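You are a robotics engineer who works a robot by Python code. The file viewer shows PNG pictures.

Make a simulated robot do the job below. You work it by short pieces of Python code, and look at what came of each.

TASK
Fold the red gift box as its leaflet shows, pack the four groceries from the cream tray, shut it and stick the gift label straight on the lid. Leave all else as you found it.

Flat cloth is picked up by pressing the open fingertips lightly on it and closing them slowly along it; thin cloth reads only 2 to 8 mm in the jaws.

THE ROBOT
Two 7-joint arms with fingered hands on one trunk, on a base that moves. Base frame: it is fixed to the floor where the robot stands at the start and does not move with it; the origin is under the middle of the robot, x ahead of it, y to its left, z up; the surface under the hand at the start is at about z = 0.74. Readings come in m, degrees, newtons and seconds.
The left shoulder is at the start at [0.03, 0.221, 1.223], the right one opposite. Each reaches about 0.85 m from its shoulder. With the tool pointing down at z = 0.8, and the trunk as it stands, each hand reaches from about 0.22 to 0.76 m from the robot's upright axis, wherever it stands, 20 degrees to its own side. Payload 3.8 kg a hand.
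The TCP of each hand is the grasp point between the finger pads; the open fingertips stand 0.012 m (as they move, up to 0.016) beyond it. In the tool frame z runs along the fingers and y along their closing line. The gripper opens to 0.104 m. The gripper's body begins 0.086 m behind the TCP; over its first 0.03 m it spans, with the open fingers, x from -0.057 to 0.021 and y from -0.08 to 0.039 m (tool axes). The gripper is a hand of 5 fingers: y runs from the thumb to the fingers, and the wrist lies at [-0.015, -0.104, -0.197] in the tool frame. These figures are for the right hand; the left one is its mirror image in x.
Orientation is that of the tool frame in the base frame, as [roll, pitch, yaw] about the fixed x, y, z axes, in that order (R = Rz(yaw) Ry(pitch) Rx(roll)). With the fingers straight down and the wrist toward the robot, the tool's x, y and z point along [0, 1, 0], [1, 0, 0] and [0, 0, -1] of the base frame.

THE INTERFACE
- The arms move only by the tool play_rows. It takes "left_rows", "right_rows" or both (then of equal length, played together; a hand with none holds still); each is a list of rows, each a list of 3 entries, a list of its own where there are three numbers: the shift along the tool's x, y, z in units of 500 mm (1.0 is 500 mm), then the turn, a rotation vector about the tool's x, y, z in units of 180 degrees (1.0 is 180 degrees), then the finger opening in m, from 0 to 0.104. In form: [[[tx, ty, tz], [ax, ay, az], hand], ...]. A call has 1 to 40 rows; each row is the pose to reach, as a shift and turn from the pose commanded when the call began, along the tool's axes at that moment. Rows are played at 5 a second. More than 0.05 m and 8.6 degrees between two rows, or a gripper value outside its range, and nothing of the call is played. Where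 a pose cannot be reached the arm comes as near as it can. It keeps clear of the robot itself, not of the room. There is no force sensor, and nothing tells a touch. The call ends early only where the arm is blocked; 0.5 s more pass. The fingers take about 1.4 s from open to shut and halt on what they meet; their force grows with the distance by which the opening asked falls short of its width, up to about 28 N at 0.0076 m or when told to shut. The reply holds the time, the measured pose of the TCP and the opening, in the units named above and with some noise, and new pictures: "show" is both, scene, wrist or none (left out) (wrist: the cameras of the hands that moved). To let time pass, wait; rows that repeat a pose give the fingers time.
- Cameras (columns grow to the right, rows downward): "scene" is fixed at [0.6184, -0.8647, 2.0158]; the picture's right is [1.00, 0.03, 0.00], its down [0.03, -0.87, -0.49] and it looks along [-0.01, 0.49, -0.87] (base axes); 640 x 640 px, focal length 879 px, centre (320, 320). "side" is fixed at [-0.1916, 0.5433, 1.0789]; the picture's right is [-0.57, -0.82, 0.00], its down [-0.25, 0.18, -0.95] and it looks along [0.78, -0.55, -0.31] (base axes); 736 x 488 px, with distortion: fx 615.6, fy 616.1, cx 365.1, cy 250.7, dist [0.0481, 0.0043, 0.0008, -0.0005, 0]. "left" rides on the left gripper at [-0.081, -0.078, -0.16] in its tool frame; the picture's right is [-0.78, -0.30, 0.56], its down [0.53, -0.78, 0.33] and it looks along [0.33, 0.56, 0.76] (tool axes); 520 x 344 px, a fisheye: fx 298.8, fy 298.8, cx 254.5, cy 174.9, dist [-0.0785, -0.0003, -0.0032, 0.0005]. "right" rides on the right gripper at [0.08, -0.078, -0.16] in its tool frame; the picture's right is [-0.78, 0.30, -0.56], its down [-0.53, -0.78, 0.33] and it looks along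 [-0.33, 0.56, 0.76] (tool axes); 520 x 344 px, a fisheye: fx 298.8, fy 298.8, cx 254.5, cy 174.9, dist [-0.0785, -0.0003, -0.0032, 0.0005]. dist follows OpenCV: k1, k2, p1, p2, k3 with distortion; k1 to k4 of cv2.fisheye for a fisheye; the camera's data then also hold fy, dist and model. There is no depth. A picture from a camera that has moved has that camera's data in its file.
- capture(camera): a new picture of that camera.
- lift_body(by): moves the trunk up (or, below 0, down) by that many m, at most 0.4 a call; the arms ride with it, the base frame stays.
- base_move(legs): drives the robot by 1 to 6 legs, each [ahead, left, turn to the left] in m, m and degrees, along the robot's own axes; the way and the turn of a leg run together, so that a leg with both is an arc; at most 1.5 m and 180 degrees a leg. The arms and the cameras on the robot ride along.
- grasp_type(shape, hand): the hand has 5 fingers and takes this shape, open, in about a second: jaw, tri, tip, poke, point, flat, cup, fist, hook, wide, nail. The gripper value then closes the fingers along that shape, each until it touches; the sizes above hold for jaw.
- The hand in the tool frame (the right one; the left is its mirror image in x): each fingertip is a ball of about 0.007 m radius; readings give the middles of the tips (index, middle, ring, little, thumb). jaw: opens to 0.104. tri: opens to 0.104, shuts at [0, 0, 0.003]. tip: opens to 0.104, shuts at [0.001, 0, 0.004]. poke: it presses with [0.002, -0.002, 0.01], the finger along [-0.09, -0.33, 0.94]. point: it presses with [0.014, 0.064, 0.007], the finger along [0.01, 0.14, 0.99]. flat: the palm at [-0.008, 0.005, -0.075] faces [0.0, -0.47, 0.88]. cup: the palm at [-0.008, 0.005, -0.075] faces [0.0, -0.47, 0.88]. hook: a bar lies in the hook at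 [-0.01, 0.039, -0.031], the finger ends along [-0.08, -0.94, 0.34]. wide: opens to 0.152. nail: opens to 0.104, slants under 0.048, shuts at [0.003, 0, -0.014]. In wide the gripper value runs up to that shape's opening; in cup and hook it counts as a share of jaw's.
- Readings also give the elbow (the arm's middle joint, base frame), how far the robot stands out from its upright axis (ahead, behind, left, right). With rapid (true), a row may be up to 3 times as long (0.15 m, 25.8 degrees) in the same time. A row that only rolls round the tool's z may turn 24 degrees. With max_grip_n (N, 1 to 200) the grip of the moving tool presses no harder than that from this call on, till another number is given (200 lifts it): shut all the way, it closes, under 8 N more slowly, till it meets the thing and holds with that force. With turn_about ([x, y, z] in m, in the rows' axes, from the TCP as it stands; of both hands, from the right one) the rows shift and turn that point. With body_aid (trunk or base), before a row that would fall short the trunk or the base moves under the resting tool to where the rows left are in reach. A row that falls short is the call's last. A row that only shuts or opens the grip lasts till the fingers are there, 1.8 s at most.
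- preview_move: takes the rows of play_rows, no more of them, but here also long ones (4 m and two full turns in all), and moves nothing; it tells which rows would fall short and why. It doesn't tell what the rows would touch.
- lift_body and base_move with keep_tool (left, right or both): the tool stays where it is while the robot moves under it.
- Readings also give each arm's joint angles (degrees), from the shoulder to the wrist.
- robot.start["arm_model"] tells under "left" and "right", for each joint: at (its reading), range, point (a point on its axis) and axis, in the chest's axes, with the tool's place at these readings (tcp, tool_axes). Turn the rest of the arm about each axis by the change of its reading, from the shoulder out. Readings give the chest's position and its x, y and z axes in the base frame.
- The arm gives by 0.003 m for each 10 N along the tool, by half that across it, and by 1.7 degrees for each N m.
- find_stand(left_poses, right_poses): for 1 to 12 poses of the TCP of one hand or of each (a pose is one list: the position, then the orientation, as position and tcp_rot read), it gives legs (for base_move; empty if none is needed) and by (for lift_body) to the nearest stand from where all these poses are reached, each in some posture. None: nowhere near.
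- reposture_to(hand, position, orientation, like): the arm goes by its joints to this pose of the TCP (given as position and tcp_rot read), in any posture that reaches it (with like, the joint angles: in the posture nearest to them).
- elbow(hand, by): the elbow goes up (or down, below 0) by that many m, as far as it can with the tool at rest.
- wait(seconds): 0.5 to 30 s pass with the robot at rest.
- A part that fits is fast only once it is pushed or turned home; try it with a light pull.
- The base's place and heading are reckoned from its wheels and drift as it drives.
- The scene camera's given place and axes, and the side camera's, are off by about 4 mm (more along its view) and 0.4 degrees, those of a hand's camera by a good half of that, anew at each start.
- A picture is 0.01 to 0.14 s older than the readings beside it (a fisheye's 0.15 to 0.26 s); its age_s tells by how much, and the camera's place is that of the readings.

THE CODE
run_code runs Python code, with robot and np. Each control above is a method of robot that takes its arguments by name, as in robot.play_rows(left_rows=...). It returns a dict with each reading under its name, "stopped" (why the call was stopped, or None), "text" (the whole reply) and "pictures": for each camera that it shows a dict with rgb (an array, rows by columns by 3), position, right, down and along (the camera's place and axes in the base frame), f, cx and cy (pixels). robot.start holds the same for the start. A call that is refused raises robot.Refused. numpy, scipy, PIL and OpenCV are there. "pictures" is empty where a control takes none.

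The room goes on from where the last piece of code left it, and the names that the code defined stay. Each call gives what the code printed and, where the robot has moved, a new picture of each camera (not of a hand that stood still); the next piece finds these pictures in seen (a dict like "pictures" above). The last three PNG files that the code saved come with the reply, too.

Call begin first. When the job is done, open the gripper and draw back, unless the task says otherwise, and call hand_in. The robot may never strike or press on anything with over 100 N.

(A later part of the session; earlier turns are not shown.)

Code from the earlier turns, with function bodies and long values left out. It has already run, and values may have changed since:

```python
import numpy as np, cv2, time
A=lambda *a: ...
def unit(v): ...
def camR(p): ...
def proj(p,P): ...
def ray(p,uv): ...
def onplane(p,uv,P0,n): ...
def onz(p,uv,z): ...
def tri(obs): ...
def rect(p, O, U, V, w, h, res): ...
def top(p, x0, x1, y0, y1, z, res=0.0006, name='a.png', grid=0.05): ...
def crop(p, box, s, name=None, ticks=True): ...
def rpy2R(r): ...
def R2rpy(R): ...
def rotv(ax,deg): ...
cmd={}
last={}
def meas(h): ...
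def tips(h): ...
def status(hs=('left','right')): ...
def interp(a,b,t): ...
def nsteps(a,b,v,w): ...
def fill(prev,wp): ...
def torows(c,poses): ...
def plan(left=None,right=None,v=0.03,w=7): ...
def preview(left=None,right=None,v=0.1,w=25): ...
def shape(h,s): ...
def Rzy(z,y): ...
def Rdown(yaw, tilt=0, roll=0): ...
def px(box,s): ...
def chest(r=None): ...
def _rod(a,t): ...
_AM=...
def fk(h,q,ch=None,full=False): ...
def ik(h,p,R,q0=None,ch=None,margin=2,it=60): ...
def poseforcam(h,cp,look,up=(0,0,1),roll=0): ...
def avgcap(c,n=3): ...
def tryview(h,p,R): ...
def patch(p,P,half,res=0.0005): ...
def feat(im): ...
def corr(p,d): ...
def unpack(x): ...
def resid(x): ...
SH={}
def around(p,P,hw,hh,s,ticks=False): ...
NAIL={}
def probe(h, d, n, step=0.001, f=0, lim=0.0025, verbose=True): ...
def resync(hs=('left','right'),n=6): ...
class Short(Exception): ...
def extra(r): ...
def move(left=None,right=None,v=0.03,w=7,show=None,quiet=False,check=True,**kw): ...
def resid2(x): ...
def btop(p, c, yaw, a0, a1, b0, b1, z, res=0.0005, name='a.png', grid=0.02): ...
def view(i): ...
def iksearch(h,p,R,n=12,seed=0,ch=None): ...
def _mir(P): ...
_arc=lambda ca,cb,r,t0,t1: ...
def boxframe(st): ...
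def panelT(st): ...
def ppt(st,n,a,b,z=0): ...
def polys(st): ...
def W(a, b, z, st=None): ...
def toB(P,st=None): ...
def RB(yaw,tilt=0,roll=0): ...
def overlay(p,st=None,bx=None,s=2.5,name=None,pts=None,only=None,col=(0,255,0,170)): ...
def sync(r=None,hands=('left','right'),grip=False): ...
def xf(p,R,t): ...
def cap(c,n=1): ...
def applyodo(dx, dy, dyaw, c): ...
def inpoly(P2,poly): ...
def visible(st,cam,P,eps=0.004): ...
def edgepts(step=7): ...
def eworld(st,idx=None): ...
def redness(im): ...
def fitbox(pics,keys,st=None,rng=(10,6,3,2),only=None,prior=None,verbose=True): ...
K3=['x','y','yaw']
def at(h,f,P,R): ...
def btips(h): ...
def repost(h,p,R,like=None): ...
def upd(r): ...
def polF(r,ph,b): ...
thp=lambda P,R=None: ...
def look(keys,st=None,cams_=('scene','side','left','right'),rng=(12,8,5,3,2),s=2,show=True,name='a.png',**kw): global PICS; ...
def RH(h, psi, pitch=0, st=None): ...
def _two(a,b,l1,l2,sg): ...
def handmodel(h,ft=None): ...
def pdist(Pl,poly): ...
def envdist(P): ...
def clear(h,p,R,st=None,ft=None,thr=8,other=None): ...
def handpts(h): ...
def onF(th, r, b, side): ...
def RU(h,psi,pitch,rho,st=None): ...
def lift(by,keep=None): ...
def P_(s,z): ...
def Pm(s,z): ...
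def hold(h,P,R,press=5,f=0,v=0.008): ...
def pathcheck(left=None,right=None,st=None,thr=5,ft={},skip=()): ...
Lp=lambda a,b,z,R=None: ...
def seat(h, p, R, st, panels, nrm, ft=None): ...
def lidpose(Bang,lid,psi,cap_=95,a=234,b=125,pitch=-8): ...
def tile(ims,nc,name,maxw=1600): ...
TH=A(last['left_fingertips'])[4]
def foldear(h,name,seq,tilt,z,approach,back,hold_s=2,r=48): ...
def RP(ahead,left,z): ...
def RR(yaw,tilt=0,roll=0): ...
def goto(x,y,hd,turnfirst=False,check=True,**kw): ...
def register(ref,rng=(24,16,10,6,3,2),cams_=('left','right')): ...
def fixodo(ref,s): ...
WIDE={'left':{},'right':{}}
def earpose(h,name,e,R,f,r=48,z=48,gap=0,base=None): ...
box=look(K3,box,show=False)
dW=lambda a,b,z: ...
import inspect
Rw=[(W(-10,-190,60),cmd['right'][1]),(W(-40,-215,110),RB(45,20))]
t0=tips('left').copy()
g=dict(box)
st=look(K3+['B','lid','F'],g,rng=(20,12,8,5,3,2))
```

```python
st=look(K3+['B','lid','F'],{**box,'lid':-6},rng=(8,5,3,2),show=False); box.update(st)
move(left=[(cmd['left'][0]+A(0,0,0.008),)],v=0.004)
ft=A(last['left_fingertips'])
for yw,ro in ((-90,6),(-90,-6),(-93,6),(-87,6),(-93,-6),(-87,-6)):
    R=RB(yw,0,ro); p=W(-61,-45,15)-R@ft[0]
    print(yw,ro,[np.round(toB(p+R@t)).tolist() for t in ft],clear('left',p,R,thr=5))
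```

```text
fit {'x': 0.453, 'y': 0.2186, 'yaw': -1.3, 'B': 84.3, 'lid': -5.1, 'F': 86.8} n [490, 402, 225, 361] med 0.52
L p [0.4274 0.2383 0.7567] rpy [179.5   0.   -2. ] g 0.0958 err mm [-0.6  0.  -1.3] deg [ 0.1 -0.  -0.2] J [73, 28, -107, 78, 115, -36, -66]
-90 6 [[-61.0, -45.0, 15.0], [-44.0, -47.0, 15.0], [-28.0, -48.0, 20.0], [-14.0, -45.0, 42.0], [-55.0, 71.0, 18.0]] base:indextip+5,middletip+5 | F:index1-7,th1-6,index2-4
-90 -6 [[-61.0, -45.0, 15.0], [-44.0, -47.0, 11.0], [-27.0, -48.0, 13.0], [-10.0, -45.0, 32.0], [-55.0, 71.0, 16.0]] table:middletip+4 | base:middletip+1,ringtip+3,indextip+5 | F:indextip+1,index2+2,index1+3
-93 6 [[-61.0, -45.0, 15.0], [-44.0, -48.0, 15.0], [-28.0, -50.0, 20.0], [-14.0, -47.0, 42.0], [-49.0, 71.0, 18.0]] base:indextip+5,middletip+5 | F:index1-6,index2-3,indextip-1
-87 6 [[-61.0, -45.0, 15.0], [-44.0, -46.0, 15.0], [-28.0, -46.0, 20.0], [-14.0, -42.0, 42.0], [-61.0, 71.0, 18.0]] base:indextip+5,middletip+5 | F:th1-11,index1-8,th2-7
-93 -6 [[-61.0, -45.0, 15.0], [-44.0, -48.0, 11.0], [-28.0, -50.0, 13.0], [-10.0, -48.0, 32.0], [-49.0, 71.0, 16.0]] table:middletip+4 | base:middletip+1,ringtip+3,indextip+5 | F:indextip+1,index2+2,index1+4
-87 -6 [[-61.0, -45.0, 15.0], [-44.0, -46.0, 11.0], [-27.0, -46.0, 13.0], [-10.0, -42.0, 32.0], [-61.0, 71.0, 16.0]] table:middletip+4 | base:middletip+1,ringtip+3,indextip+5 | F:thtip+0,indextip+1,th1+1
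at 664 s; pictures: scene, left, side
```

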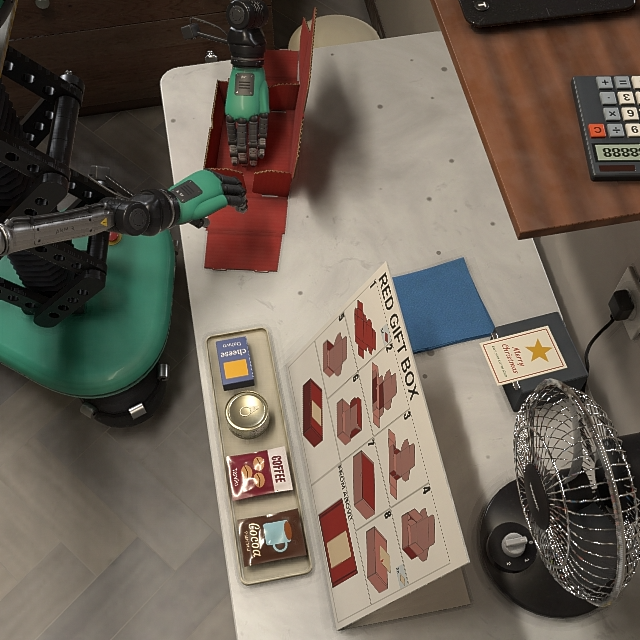

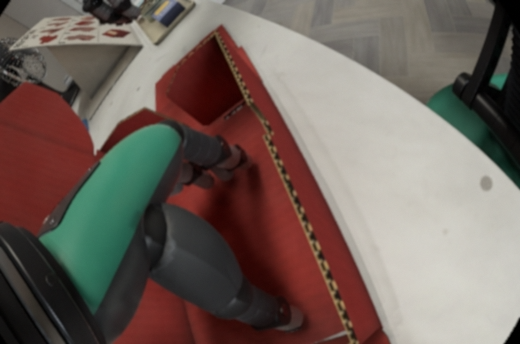

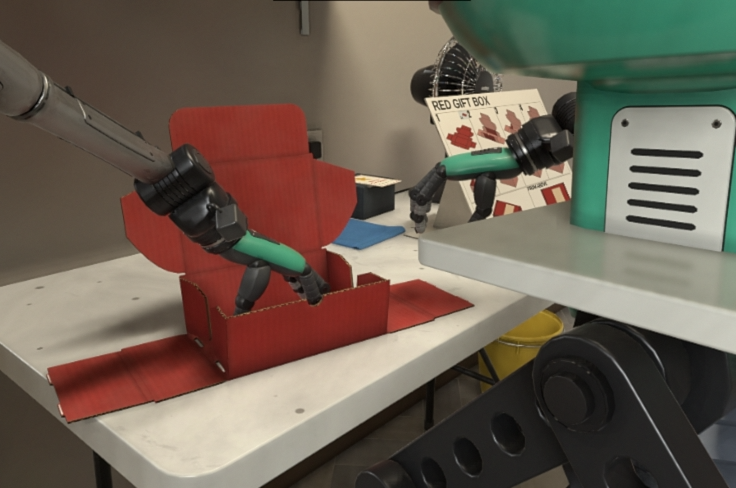

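```python
move(right=[(W(-60,-270,130),RB(45,20))])
R=RB(-87,0,-9)
p,_=at('left',0,W(-57,-45,20),R)
print(clear('left',p,R,thr=5))
move(left=[(p,R)],v=0.008,w=3)
move(left=[(p+dW(-34,4,0),R)],v=0.004)
g=dict(box); g['x']-=0.030
st=look(K3+['B','lid','F'],g,rng=(12,8,5,3,2),show=False); print(st)
move(left=[(p+dW(-68,10,0),R)],v=0.004)
g=dict(st); g['x']-=0.034; g['y']+=0.003
st=look(K3+['B','lid','F'],g,rng=(12,8,5,3,2)); print(st)
```

```text
R p [ 0.3874 -0.0504  0.8709] rpy [159.9  -0.4 133.6] g 0.0405 err mm [ 0.8 -0.4  0.4] deg [ 0.4  0.2 -0. ] J [91, 96, -125, 121, -28, 9, 92]
F:thtip+4,indextip+5
L p [0.3988 0.2321 0.7629] rpy [179.9   9.1   1.5] g 0.0958 err mm [-1.1 -0.1  0.6] deg [-0.1  0.1 -0.1] J [74, 28, -108, 80, 118, -40, -58]
L p [0.367  0.2367 0.7626] rpy [179.9   9.    1.5] g 0.0958 err mm [ 0.9 -0.3  0.3] deg [-0.1 -0.  -0.1] J [76, 32, -112, 89, 115, -35, -54]
fit {'x': 0.4242, 'y': 0.2219, 'yaw': -1.0, 'B': 83.7, 'lid': -2.9, 'F': 87.5} n [458, 388, 191, 383] med 0.47
{'x': np.float64(0.4242468602923092), 'y': np.float64(0.22185272167212924), 'yaw': np.float64(-0.9892422505487612), 'F': np.float64(87.48830721949201), 'B': np.float64(83.732880877245), 'lid': np.float64(-2.9377652296331376), 'WL': np.float64(8.706991536291603), 'dz': 0, 'pitch': 0, 'BL': np.float64(100.52275332965405), 'FL': np.float64(95.73917012883365), 'BR': np.float64(91.18202786317161), 'FR': np.float64(94.30415780758089)}
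L p [0.3316 0.2438 0.7631] rpy [179.9   9.    1.5] g 0.0958 err mm [-0.6  0.   0.8] deg [-0.1 -0.  -0.1] J [77, 36, -115, 97, 110, -32, -48]
fit {'x': 0.3901, 'y': 0.2279, 'yaw': -0.9, 'B': 84.2, 'lid': -1.9, 'F': 87.4} n [508, 421, 195, 379] med 0.48
{'x': np.float64(0.3900606922718925), 'y': np.float64(0.2278717144604963), 'yaw': np.float64(-0.8627539255500682), 'F': np.float64(87.43145828181746), 'B': np.float64(84.1668596260066), 'lid': np.float64(-1.876658403163857), 'WL': np.float64(8.706991536291603), 'dz': 0, 'pitch': 0, 'BL': np.float64(100.52275332965405), 'FL': np.float64(95.73917012883365), 'BR': np.float64(91.18202786317161), 'FR': np.float64(94.30415780758089)}
at 675 s; pictures: scene, right, left, side, a.png
```

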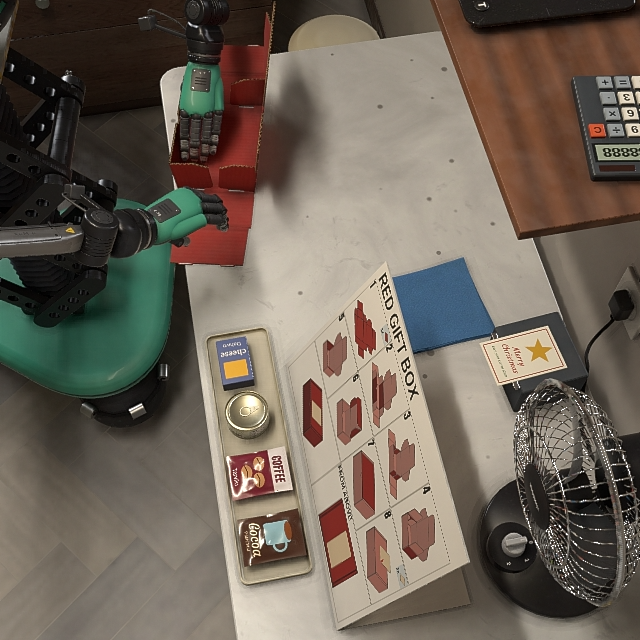

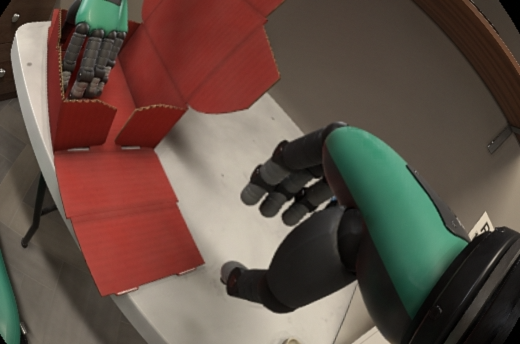

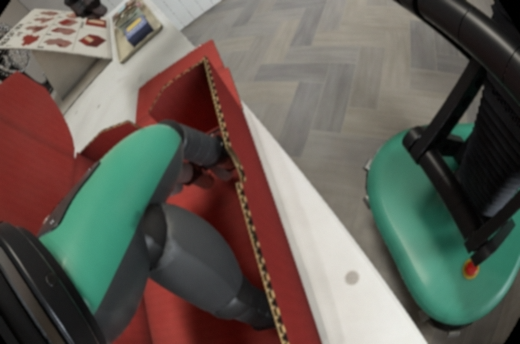

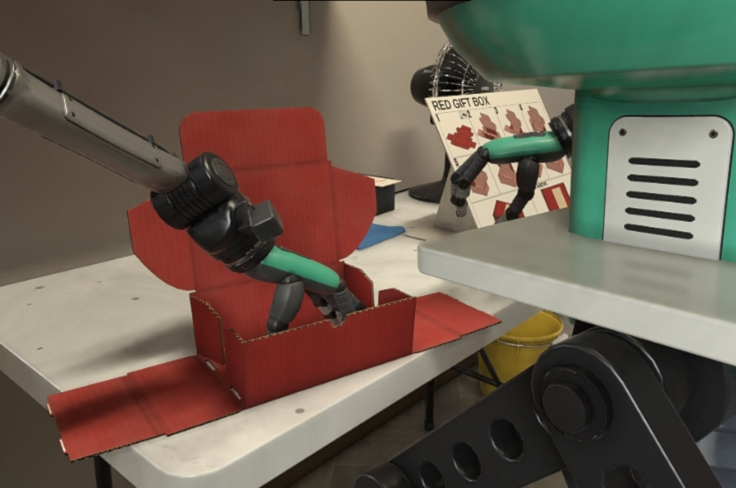

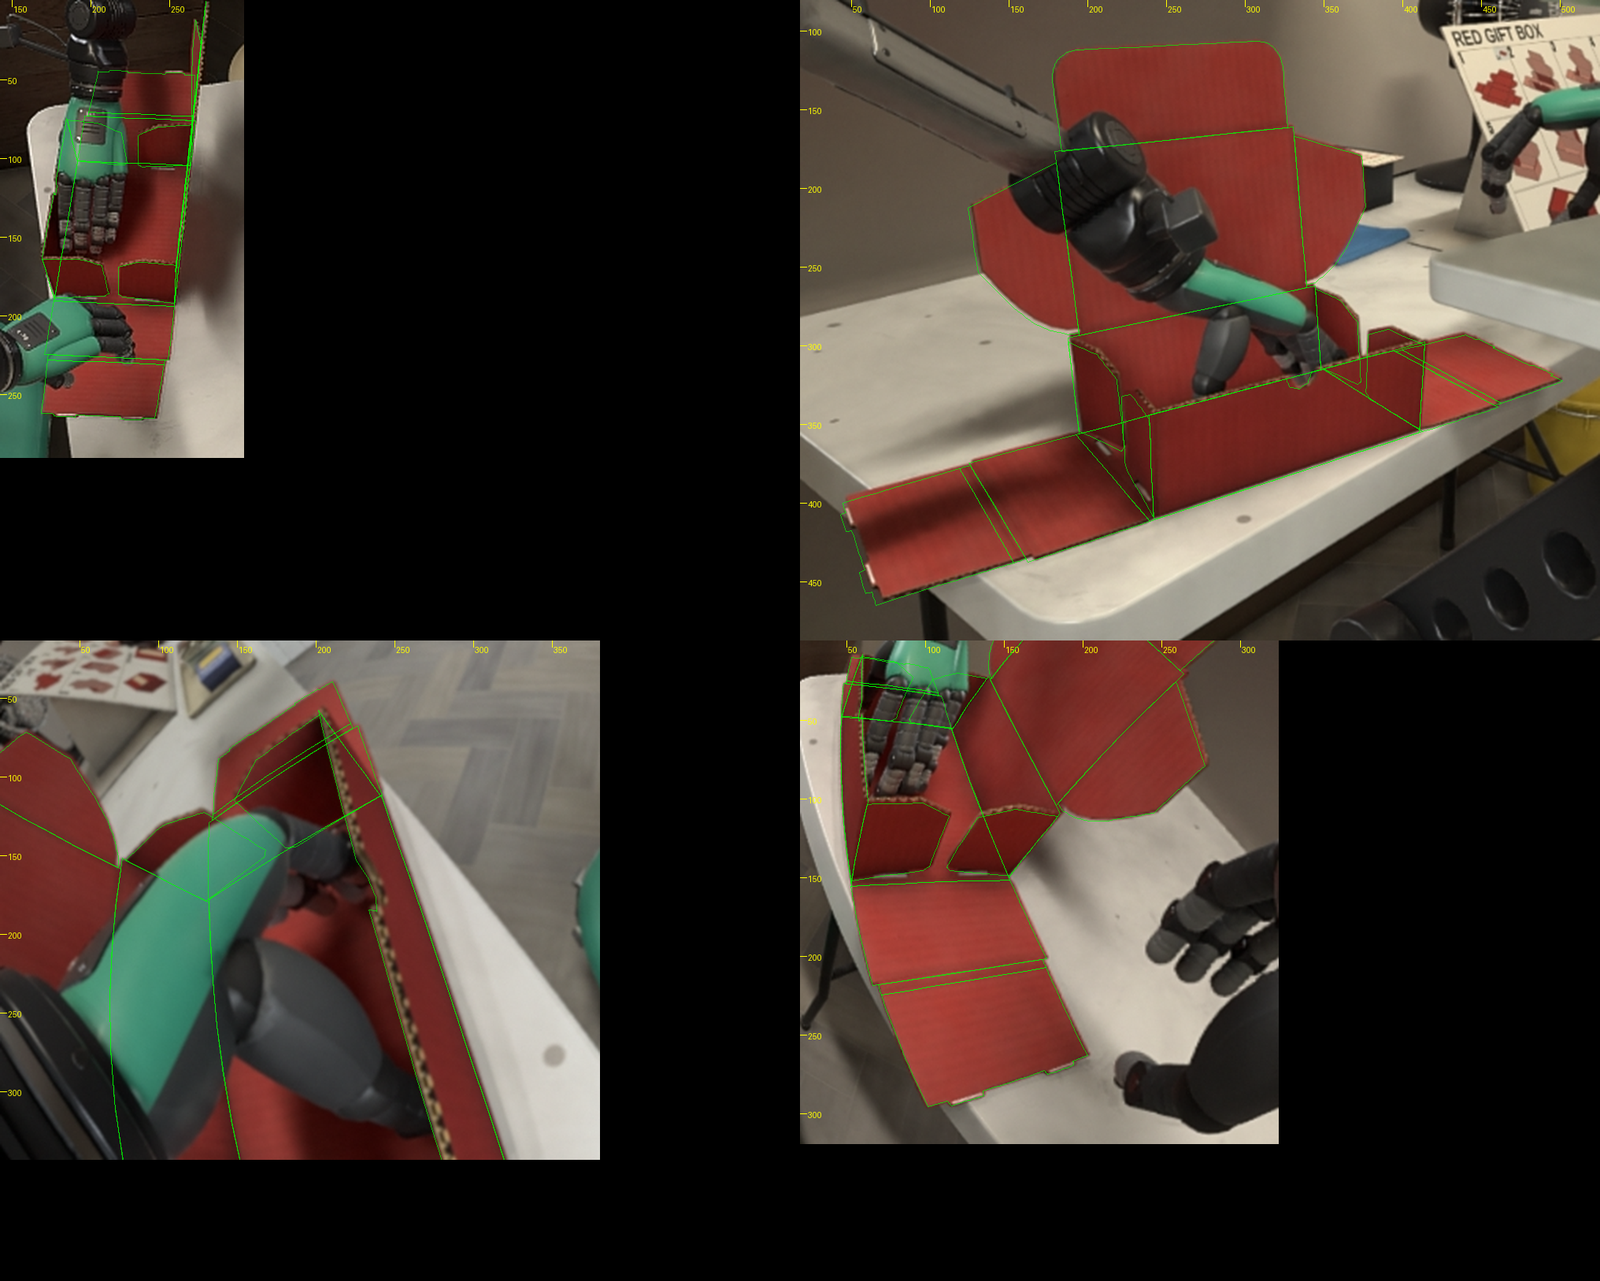

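```python
box.update(st)
def nailft(h,g=0.045):
    f=A(NAIL[g]).copy()
    if h=='left': f[:,0]*=-1
    return f
def flappose(h,th,R,a,b,f,ft,gap=0,el=(8,7),base=None):
    s=h[0].upper(); s2=dict(base or box); s2['S'+s]=th; s2['M'+s]=el[0]; s2['I'+s]=el[1]
    return ppt(s2,'I'+s,a,b*(1 if h=='left' else -1),-9.6-gap)-R@A(ft)[f],R,s2
def reach(h,p,R,shift=(0,0,0)):
    q,e=ik(h,A(p)+A(shift),R); return np.round(q).astype(int).tolist(),round(float(e),4)
ftR=nailft('right')
for yw0 in (15,35):
  for th,el,yw,gap in ((0,(0,0),yw0,4),(0,(0,0),yw0,0),(15,(8,7),yw0+5,0),(25,(8,7),yw0+12,0),(35,(8,7),yw0+20,0),(45,(8,7),yw0+28,0)):
    R=RB(yw,27); p,R,s2=flappose('right',th,R,-51,243,4,ftR,gap,el)
    print(yw,th,np.round(toB(p+R@ftR[4])),clear('right',p,R,s2,ft=ftR),reach('right',p,R),reach('right',p,R,(0.08,0,0)))
print(_AM['right']['rng'])
```

```text
15 0 [ -51. -243.  -12.] table:indextip+7 | IR:indextip+4,thtip+4,middle2+6 ([72, 58, -142, 111, -51, -63, 138], 0.0) ([76, 52, -139, 101, -45, -54, 142], 0.0)
15 0 [ -51. -243.   -8.] table:thtip+7 | IR:thtip+0,th2+4,indextip+8 ([72, 59, -142, 111, -51, -63, 138], 0.0) ([77, 53, -140, 102, -45, -54, 142], 0.0)
20 15 [ -51. -238.   42.] IR:thtip+0,middle2+5,ring2+5 ([81, 68, -144, 121, -53, -54, 131], 0.0) ([86, 60, -142, 111, -46, -47, 137], 0.0)
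27 25 [ -51. -229.   63.] IR:thtip+0,ring2+3,middle2+4 ([86, 73, -145, 124, -58, -44, 130], 0.0) ([86, 66, -137, 113, -52, -37, 133], 0.0001)
35 35 [ -51. -216.   83.] IR:thtip+0,ring2+2,ringtip+3 ([91, 77, -145, 126, -62, -34, 130], 0.0) ([60, 73, -103, 114, -54, -20, 122], 0.0)
43 45 [ -51. -200.  101.] IR:thtip+0,ring2+2,middle2+3 ([95, 78, -145, 127, -68, -25, 132], 0.0) ([30, 73, -65, 114, -23, -5, 83], 0.0)
35 0 [ -51. -243.  -12.] table:indextip+7 | IR:th2+3,indextip+4,thtip+4 ([76, 62, -144, 106, 105, 46, -31], 0.0) ([62, 62, -117, 95, 98, 30, -26], 0.0)
35 0 [ -51. -243.   -8.] table:thtip+7 | IR:thtip+0,th2+2,indextip+8 ([76, 63, -144, 107, 105, 45, -32], 0.0) ([62, 63, -116, 96, 98, 29, -26], 0.0)
40 15 [ -51. -238.   42.] IR:thtip+0,th2+5,ring2+7 ([85, 72, -145, 115, 99, 34, -33], 0.0001) ([58, 71, -104, 104, 90, 18, -24], 0.0)
47 25 [ -51. -229.   63.] IR:thtip+0,ring2+5,ringtip+6 ([90, 76, -145, 117, 87, 26, -25], 0.0) ([61, 72, -103, 105, 64, 13, 0], 0.0001)
55 35 [ -51. -216.   83.] IR:thtip+0,ring2+4,ringtip+5 ([89, 79, -138, 118, 64, 18, -5], 0.0001) ([74, 71, -114, 105, 37, 15, 26], 0.0)
63 45 [ -51. -200.  101.] IR:thtip+0,ring2+4,ringtip+5 ([91, 78, -136, 119, 35, 16, 21], 0.0) ([84, 69, -122, 105, 21, 19, 43], 0.0)
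[[ -66.  170.]
 [ -23.  147.]
 [-147.  147.]
 [   2.  144.]
 [-164.  164.]
 [-115.  115.]
 [-172.  172.]]
at 675 s; pictures: none, as the robot has not moved
```

```python
RLh=RB(-90,0.6)
move(left=[(W(-8,16,30),RLh,0.104)],v=0.01,w=3)
hold('left',W(-14,-40,10.3),RLh,press=6.5)
move(right=[(W(-110,-270,90),RB(15,31))])
shape('right','nail'); move(right=[(None,None,0.046)]); print(np.round(A(last['right_fingertips'])*1000))
st=look(K3+['B','lid','F'],box,rng=(8,5,3,2),show=False); box.update(st)
ftR=A(last['right_fingertips'])
seqA=[(0,(0,0),15,-51),(6,(5,5),16,-51),(15,(8,7),20,-51),(25,(8,7),28,-51),(35,(8,7),40,-50),(45,(8,7),52,-48),(55,(8,7),65,-45),(65,(8,7),78,-42),(75,(8,7),86,-40),(85,(8,7),88,-40),(91,(10,9),88,-40)]
wpA=[]
for th,el,yw,a in seqA:
    R=RB(yw,31); p,R,s2=flappose('right',th,R,a,244,4,ftR,0,el); wpA.append((p,R))
    print(yw,th,np.round(toB(p+R@ftR[4])),clear('right',p,R,s2,other=cmd['left'][:2]))
R=RB(15,31); p0,_,_=flappose('right',0,R,-51,244,4,ftR,5,(0,0))
app=[(p0+dW(-35,-8,30),R),(p0+dW(-35,-8,0),R),(p0,R)]
pathcheck(right=app); print(preview(right=app+wpA)['text'][:300])
```

```text
L p [0.3829 0.2449 0.771 ] rpy [179.4   0.1  -0.9] g 0.0958 err mm [0.6 0.9 0.5] deg [ 0.   0.1 -0. ] J [78, 35, -112, 93, 108, -31, -54]
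L p [0.3828 0.2434 0.7528] rpy [178.5  -0.3  -1. ] g 0.095 err mm [ 0.2 -1.7  6.3] deg [-0.9 -0.3 -0.1] J [75, 34, -112, 90, 109, -29, -58]
R p [ 0.275  -0.0407  0.8319] rpy [148.9  -0.2 104. ] g 0.0405 err mm [-1.  -0.3  1.4] deg [ 0.2 -0.  -0.1] J [5, 92, -78, 134, 107, 58, -48]
R p [ 0.275  -0.0409  0.832 ] rpy [148.8  -0.2 104. ] g 0.0448 err mm [-1.  -0.5  1.5] deg [ 0.2 -0.1 -0.1] J [5, 92, -78, 134, 107, 58, -48]
[[  1.  30. -14.]
 [ -8.  -5. -47.]
 [-25.  -7. -55.]
 [-37.  -8. -63.]
 [  1. -31. -15.]]
fit {'x': 0.3898, 'y': 0.2274, 'yaw': -0.8, 'B': 84.5, 'lid': -2.3, 'F': 87.5} n [615, 426, 216, 306] med 0.46
15 0 [ -51. -244.   -8.] table:thtip+7 | IR:thtip+0,th2+5
16 6 [ -51. -244.   16.] IR:thtip+0,th2+6
20 15 [ -51. -239.   42.] IR:thtip+0,middle2+7,th2+7
28 25 [ -51. -230.   64.] IR:thtip+0,middle2+5,middletip+6
40 35 [ -50. -217.   84.] IR:thtip+0,ring2+5,middle2+6
52 45 [ -48. -201.  102.] IR:thtip+0,ring2+5,middle2+6
65 55 [ -45. -182.  116.] IR:thtip+0,middletip+6,ring2+6
78 65 [ -42. -161.  127.] IR:thtip+0,middletip+6,middle2+7
86 75 [ -40. -138.  134.] IR:thtip+0,middletip+5,middle2+6
88 85 [ -40. -115.  138.] IR:thtip+0,middle2+4,middletip+5
88 91 [-40. -97. 137.] IR:thtip+0,middle2+5,middletip+6
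check right {}
every row is in reach
right fingertips at the last pose, as now bent (base frame): [[0.35, 0.182, 0.909], [0.358, 0.136, 0.92], [0.374, 0.128, 0.925], [0.386, 0.123, 0.931], [0.348, 0.13, 0.878]]
at 690 s; pictures: scene, right, left, side
```

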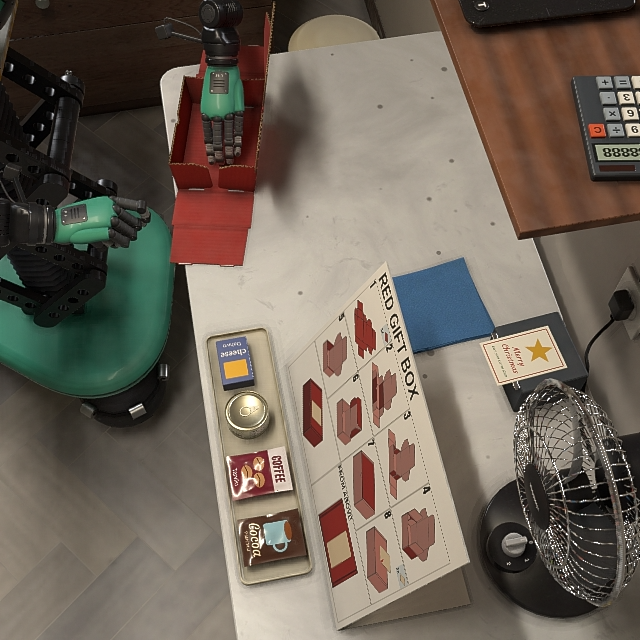

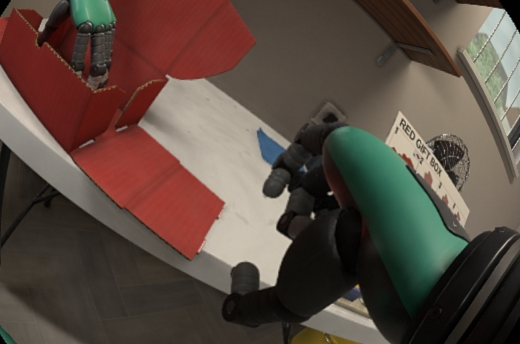

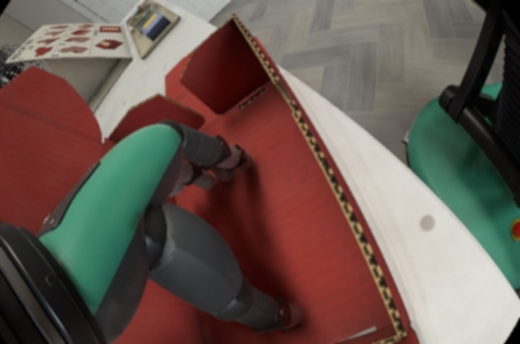

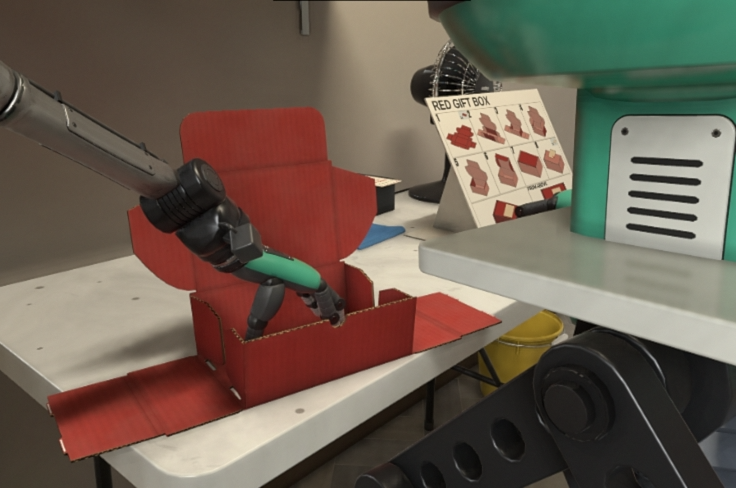

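```python
move(right=app[:2],v=0.015); move(right=app[2:],v=0.006)
p_=cap('right',2); crop(p_,(130,130,390,344),3,'b.png')
move(right=wpA[:4],v=0.004,w=2)
st=look(K3+['SR','MR','IR'],{**box,'SR':25,'MR':7,'IR':7},prior={'MR':.3,'IR':.3}); print(st)
```

```text
R p [ 0.3333 -0.0164  0.7315] rpy [148.8  -0.2 104. ] g 0.0445 err mm [-0.5 -0.1  0.6] deg [ 0.2 -0.1 -0.2] J [11, 70, -78, 112, 108, 50, -50]
R p [ 0.3669 -0.009   0.7315] rpy [149.   -0.2 104.1] g 0.0445 err mm [-2.1 -0.2  0.6] deg [ 0.2  0.  -0.1] J [14, 67, -75, 109, 112, 46, -52]
R p [0.3659 0.0127 0.8075] rpy [149.1  -0.2 117.3] g 0.0456 err mm [-0.7 -0.3 -0.4] deg [0.1 0.2 0.1] J [17, 80, -72, 122, 111, 33, -53]
fit {'x': 0.3898, 'y': 0.228, 'yaw': -0.8, 'SR': 26.6, 'MR': 5.1, 'IR': 6.5} n [552, 408, 213, 277] med 0.43
{'x': np.float64(0.38984512759755785), 'y': np.float64(0.22801572220847785), 'yaw': np.float64(-0.7670671577864316), 'F': np.float64(87.53443742850122), 'B': np.float64(84.52116266715745), 'lid': np.float64(-2.264784896933687), 'WL': np.float64(8.706991536291603), 'dz': 0, 'pitch': 0, 'BL': np.float64(100.52275332965405), 'FL': np.float64(95.73917012883365), 'BR': np.float64(91.18202786317161), 'FR': np.float64(94.30415780758089), 'SR': np.float64(26.62552187397364), 'MR': np.float64(5.094489510683381), 'IR': np.float64(6.507483624367355)}
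at 703 s; pictures: scene, right, side, b.png, a.png
```

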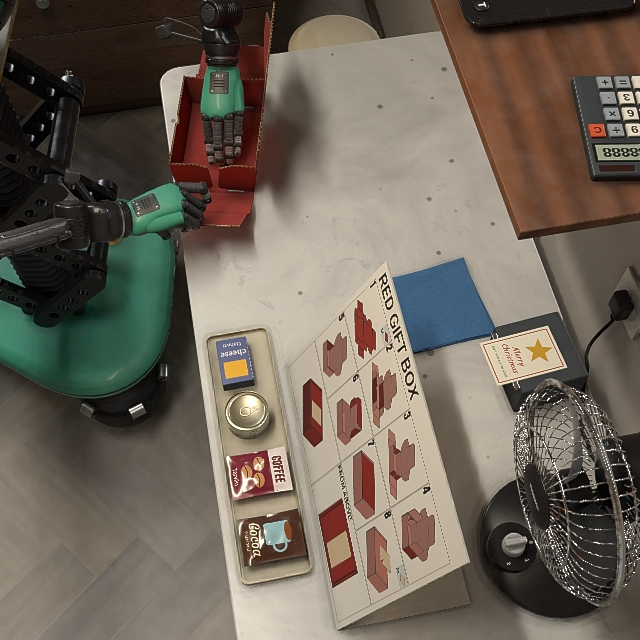

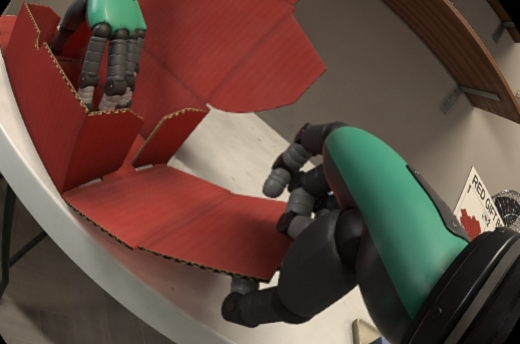

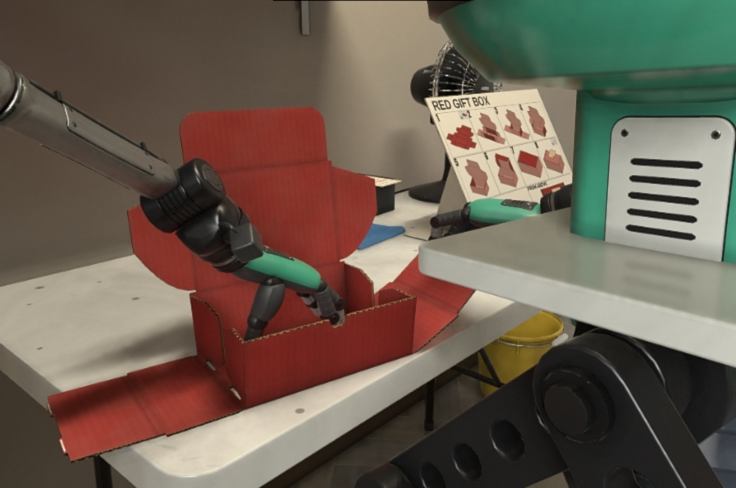

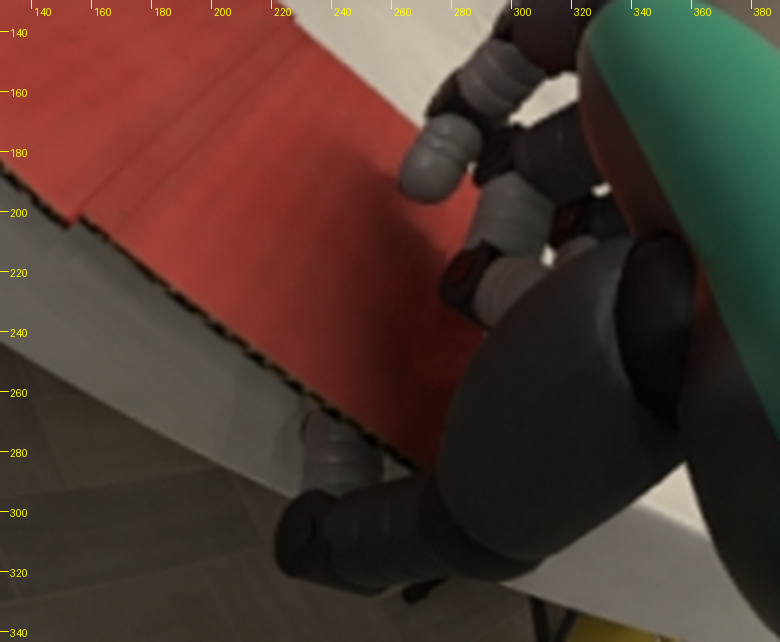

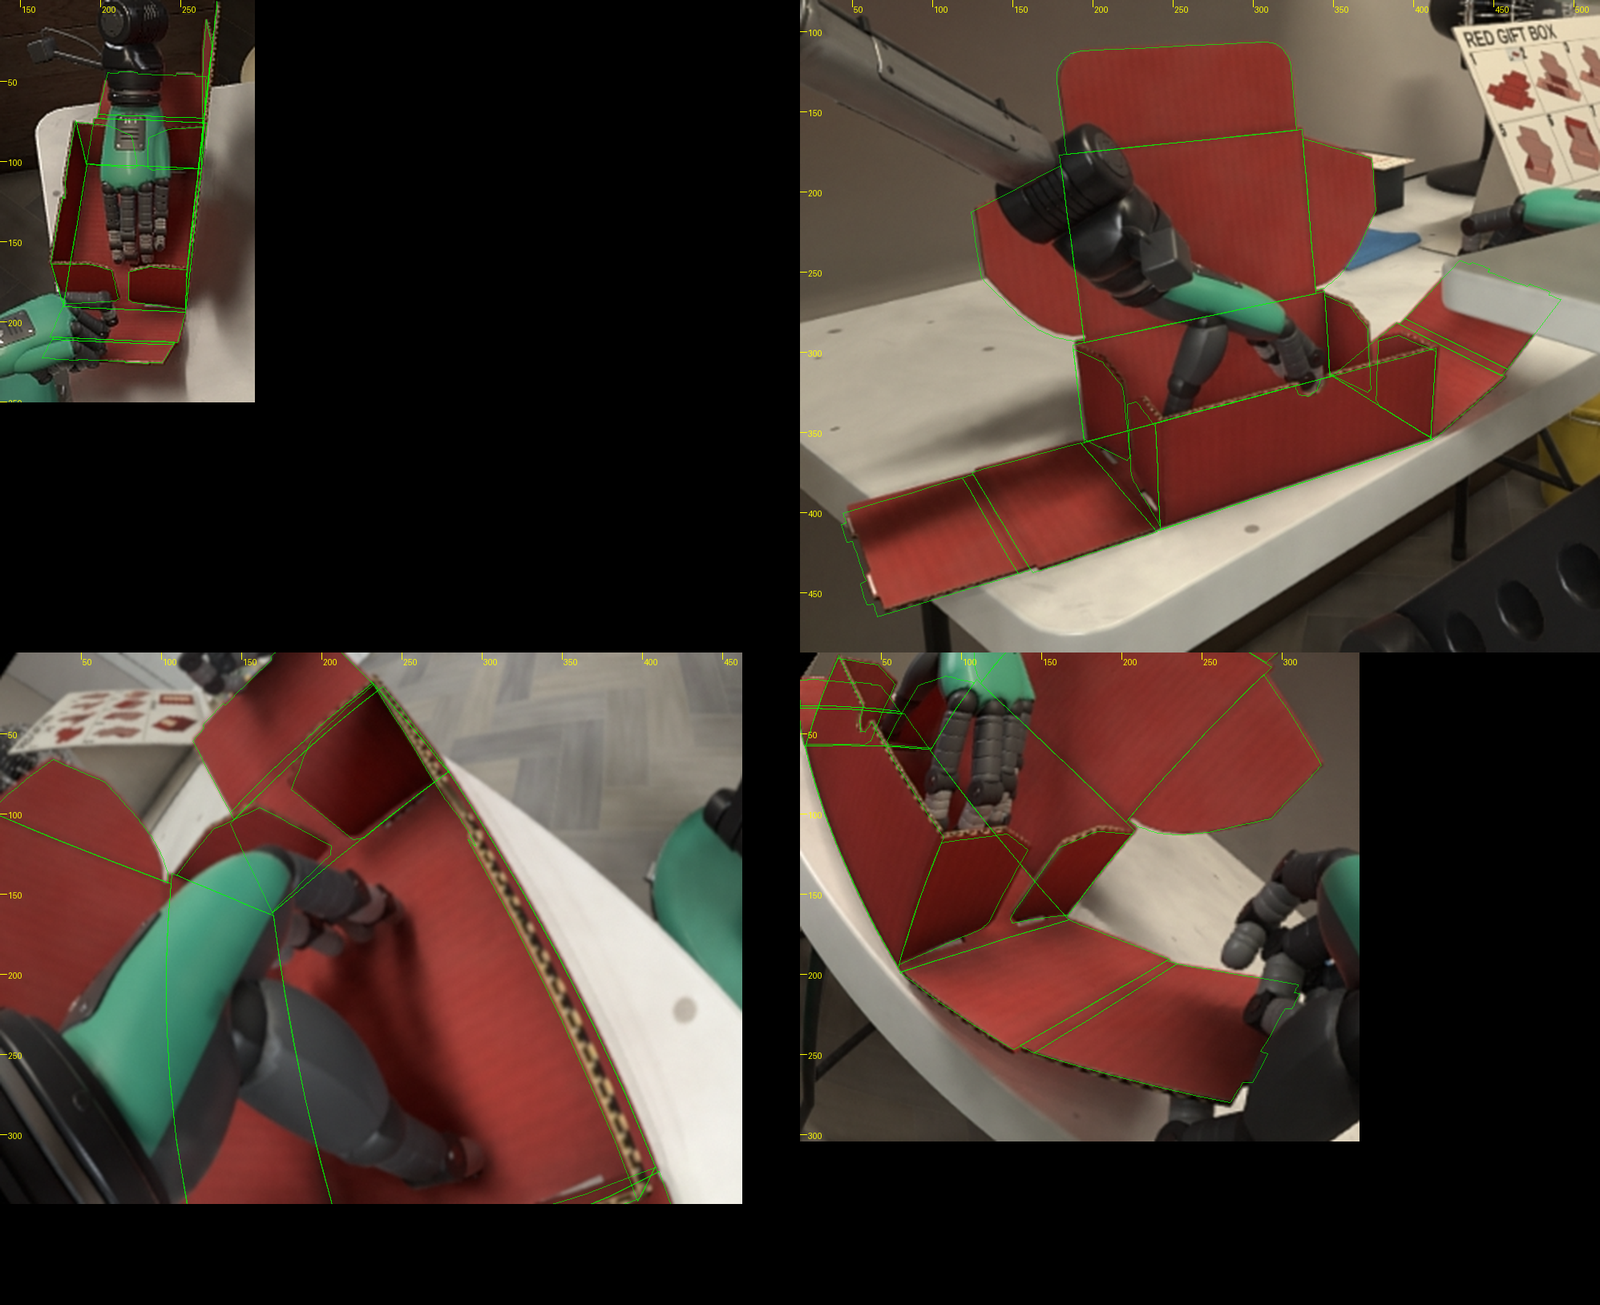

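```python
move(right=wpA[4:7],v=0.005,w=2.5)
st=look(K3+['SR','MR','IR'],{**box,'SR':56,'MR':6,'IR':7},prior={'MR':.3,'IR':.3},show=False); print(st)
if abs(st['SR']-56)<7 and abs(st['yaw']-box['yaw'])<2:
    move(right=wpA[7:9],v=0.005,w=2.5)
    st=look(K3+['SR','MR','IR'],{**box,'SR':76,'MR':6,'IR':7},prior={'MR':.3,'IR':.3}); print(st)
```

```text
R p [0.358  0.0749 0.861 ] rpy [148.8  -0.4 154.3] g 0.0464 err mm [-0.3 -1.2  0.9] deg [0.4 0.3 0.1] J [53, 80, -93, 118, 8, 17, 45]
fit {'x': 0.3898, 'y': 0.2274, 'yaw': -0.8, 'SR': 55.0, 'MR': 2.9, 'IR': 13.9} n [477, 402, 209, 317] med 0.38
{'x': np.float64(0.3898312020821921), 'y': np.float64(0.22744326494202532), 'yaw': np.float64(-0.7709728717523399), 'F': np.float64(87.53443742850122), 'B': np.float64(84.52116266715745), 'lid': np.float64(-2.264784896933687), 'WL': np.float64(8.706991536291603), 'dz': 0, 'pitch': 0, 'BL': np.float64(100.52275332965405), 'FL': np.float64(95.73917012883365), 'BR': np.float64(91.18202786317161), 'FR': np.float64(94.30415780758089), 'SR': np.float64(54.97870808511368), 'MR': np.float64(2.9254742035730175), 'IR': np.float64(13.862413415729907)}
R p [0.3532 0.1218 0.8804] rpy [148.9  -0.1 175.2] g 0.0448 err mm [ 1.2 -1.5  2.1] deg [0.1 0.1 0. ] J [71, 70, -103, 112, -18, 32, 70]
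fit {'x': 0.3897, 'y': 0.2276, 'yaw': -0.8, 'SR': 75.6, 'MR': 6.0, 'IR': 7.7} n [458, 411, 208, 283] med 0.46
{'x': np.float64(0.3897132543392957), 'y': np.float64(0.22760909436364238), 'yaw': np.float64(-0.8280251378252687), 'F': np.float64(87.53443742850122), 'B': np.float64(84.52116266715745), 'lid': np.float64(-2.264784896933687), 'WL': np.float64(8.706991536291603), 'dz': 0, 'pitch': 0, 'BL': np.float64(100.52275332965405), 'FL': np.float64(95.73917012883365), 'BR': np.float64(91.18202786317161), 'FR': np.float64(94.30415780758089), 'SR': np.float64(75.5747855045395), 'MR': np.float64(6.035277894330223), 'IR': np.float64(7.729363660487692)}
at 713 s; pictures: scene, right, side, a.png
```

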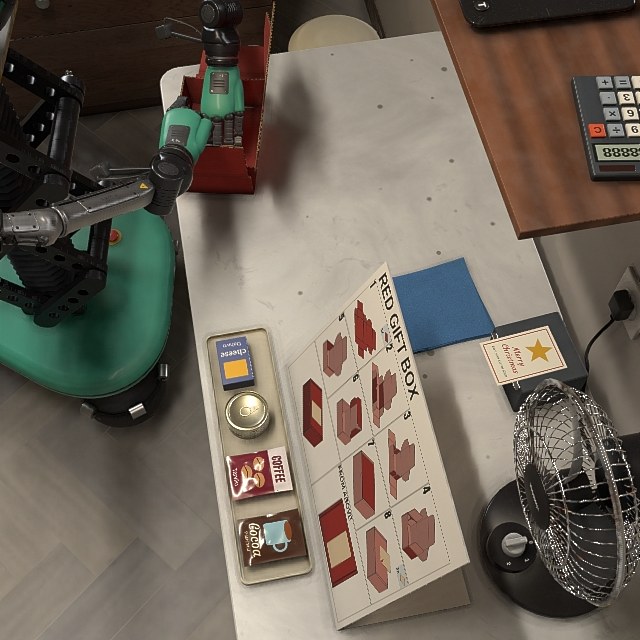

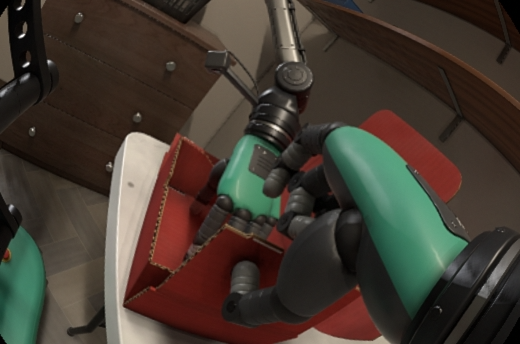

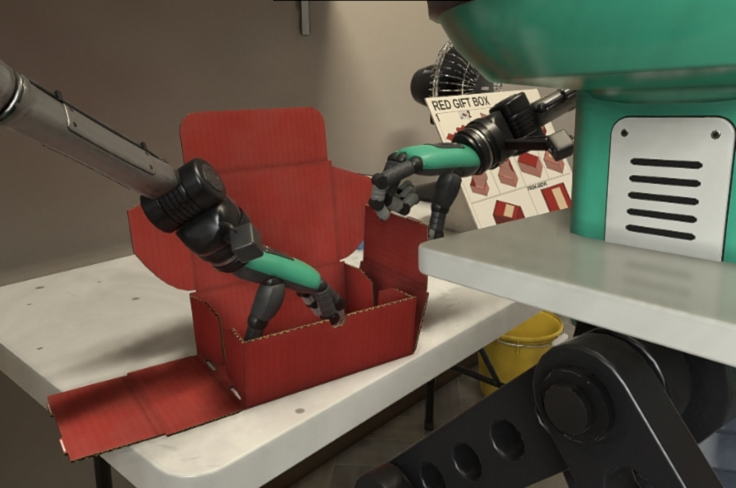

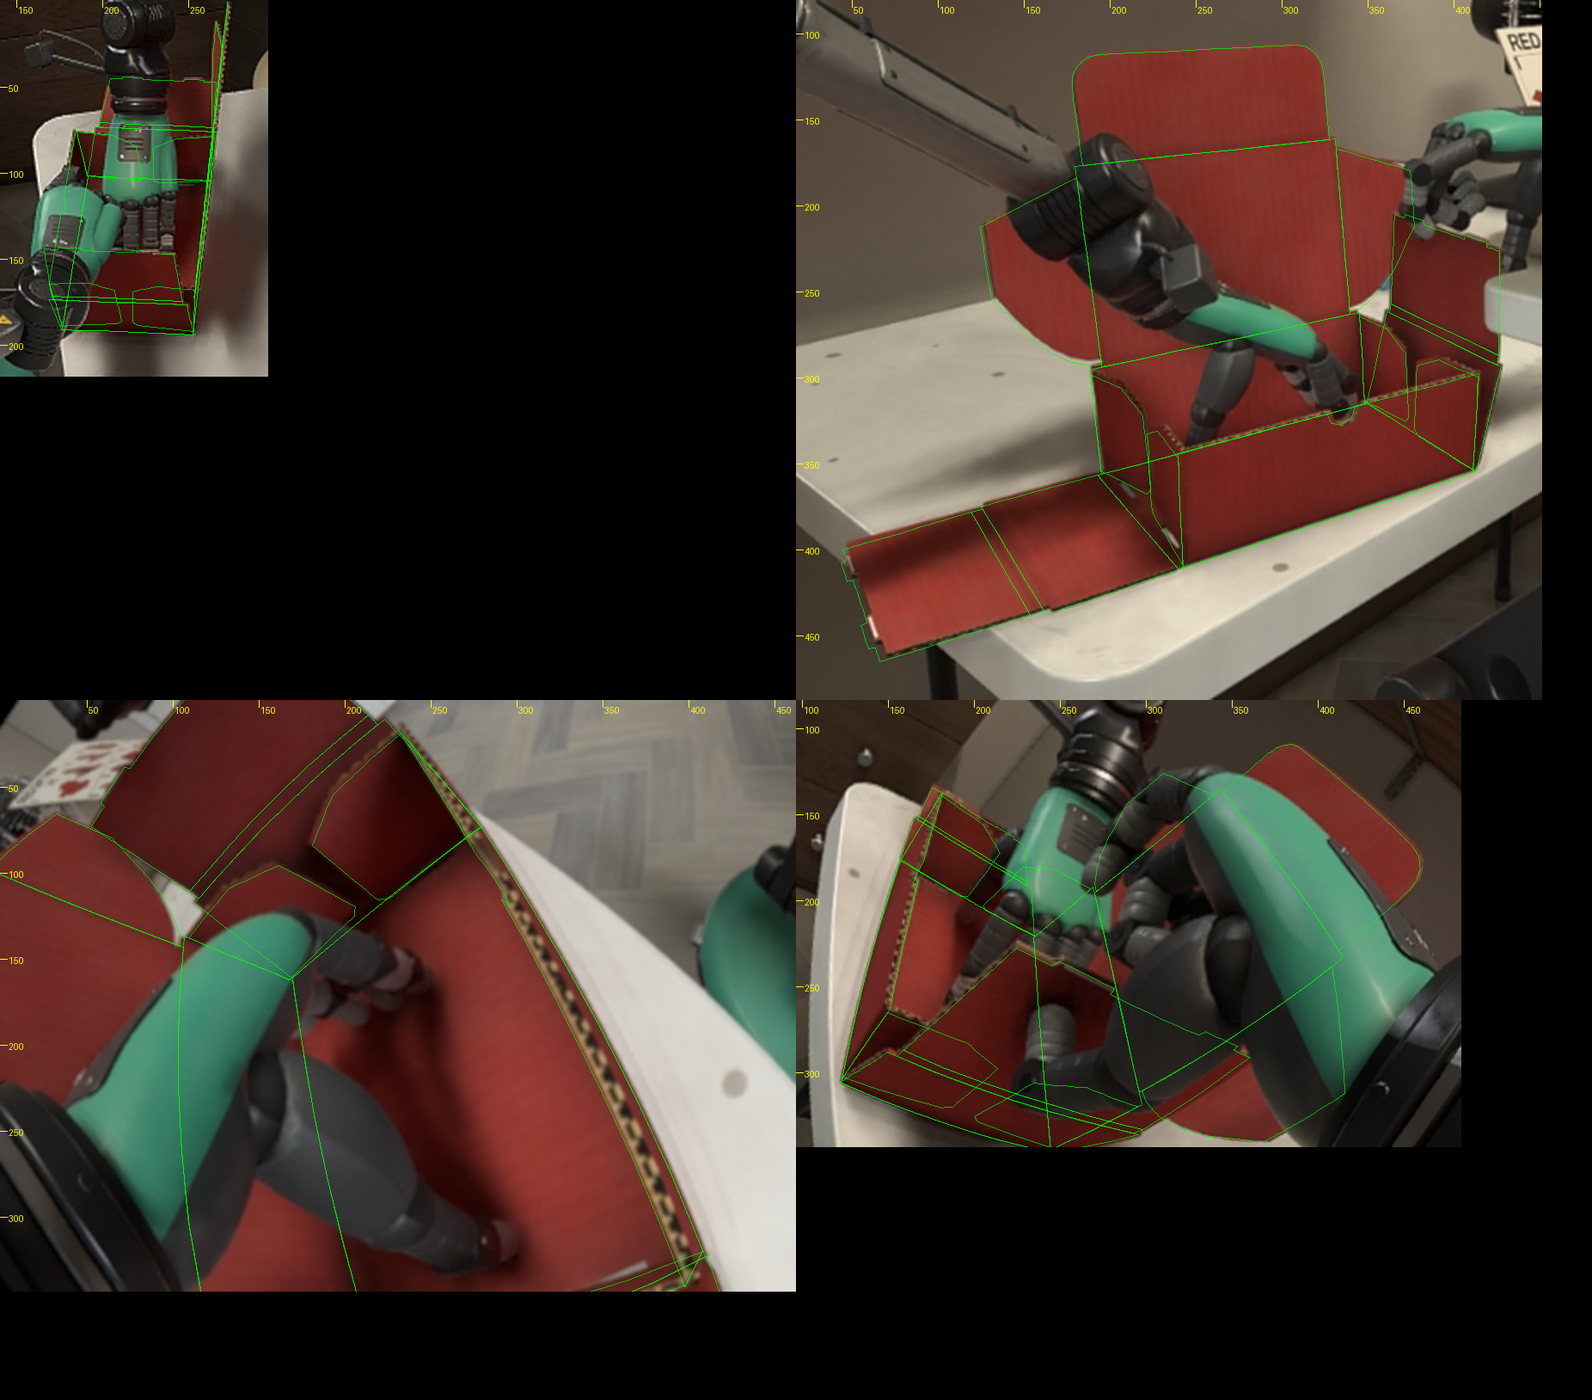

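```python
move(right=wpA[9:],v=0.004,w=2.5)
st=look(K3+['SR','MR','IR','F','B','lid'],{**box,'SR':90,'MR':10,'IR':10},prior={'MR':.3,'IR':.3},show=False); print(st)
R=RB(88,31); p,R,s2=flappose('right',90,R,-40,244,4,ftR,0,(18,16)); print(clear('right',p,R,s2,other=cmd['left'][:2]))
move(right=[(p,R)],v=0.003)
st=look(K3+['SR','MR','IR','F','B','lid'],{**st,'SR':91,'MR':17,'IR':16},prior={'MR':.2,'IR':.2}); print(st)
```

```text
R p [0.3512 0.1639 0.8832] rpy [149.   -0.1 177.3] g 0.0458 err mm [-0.3 -1.3  2.3] deg [0.  0.1 0.1] J [72, 64, -104, 112, -20, 28, 74]
fit {'x': 0.3898, 'y': 0.226, 'yaw': -0.8, 'SR': 95.8, 'MR': -21.7, 'IR': 33.5, 'F': 87.5, 'B': 84.8, 'lid': -2.7} n [443, 394, 212, 200] med 0.40
{'x': np.float64(0.38975566832369385), 'y': np.float64(0.22603897772534245), 'yaw': np.float64(-0.7591968082352475), 'F': np.float64(87.49785539898085), 'B': np.float64(84.79286964940415), 'lid': np.float64(-2.7334641639186206), 'WL': np.float64(8.706991536291603), 'dz': 0, 'pitch': 0, 'BL': np.float64(100.52275332965405), 'FL': np.float64(95.73917012883365), 'BR': np.float64(91.18202786317161), 'FR': np.float64(94.30415780758089), 'SR': np.float64(95.79986377002373), 'MR': np.float64(-21.660251174045385), 'IR': np.float64(33.52929756470932)}
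IR:thtip+2
R p [0.3516 0.1751 0.88  ] rpy [149.   -0.1 177.3] g 0.0467 err mm [-0.  -2.2  3.1] deg [0.  0.1 0.1] J [72, 62, -104, 111, -20, 26, 74]
fit {'x': 0.3896, 'y': 0.2264, 'yaw': -0.8, 'SR': 96.3, 'MR': -40.3, 'IR': 65.9, 'F': 87.7, 'B': 84.7, 'lid': -2.7} n [457, 386, 206, 186] med 0.37
{'x': np.float64(0.38956239454506447), 'y': np.float64(0.2263555511440421), 'yaw': np.float64(-0.7737689384039085), 'F': np.float64(87.65406826940351), 'B': np.float64(84.70306464852466), 'lid': np.float64(-2.710165799010659), 'WL': np.float64(8.706991536291603), 'dz': 0, 'pitch': 0, 'BL': np.float64(100.52275332965405), 'FL': np.float64(95.73917012883365), 'BR': np.float64(91.18202786317161), 'FR': np.float64(94.30415780758089), 'SR': np.float64(96.33769016169029), 'MR': np.float64(-40.290588083871235), 'IR': np.float64(65.93727738407466)}
at 722 s; pictures: scene, right, side, a.png
```

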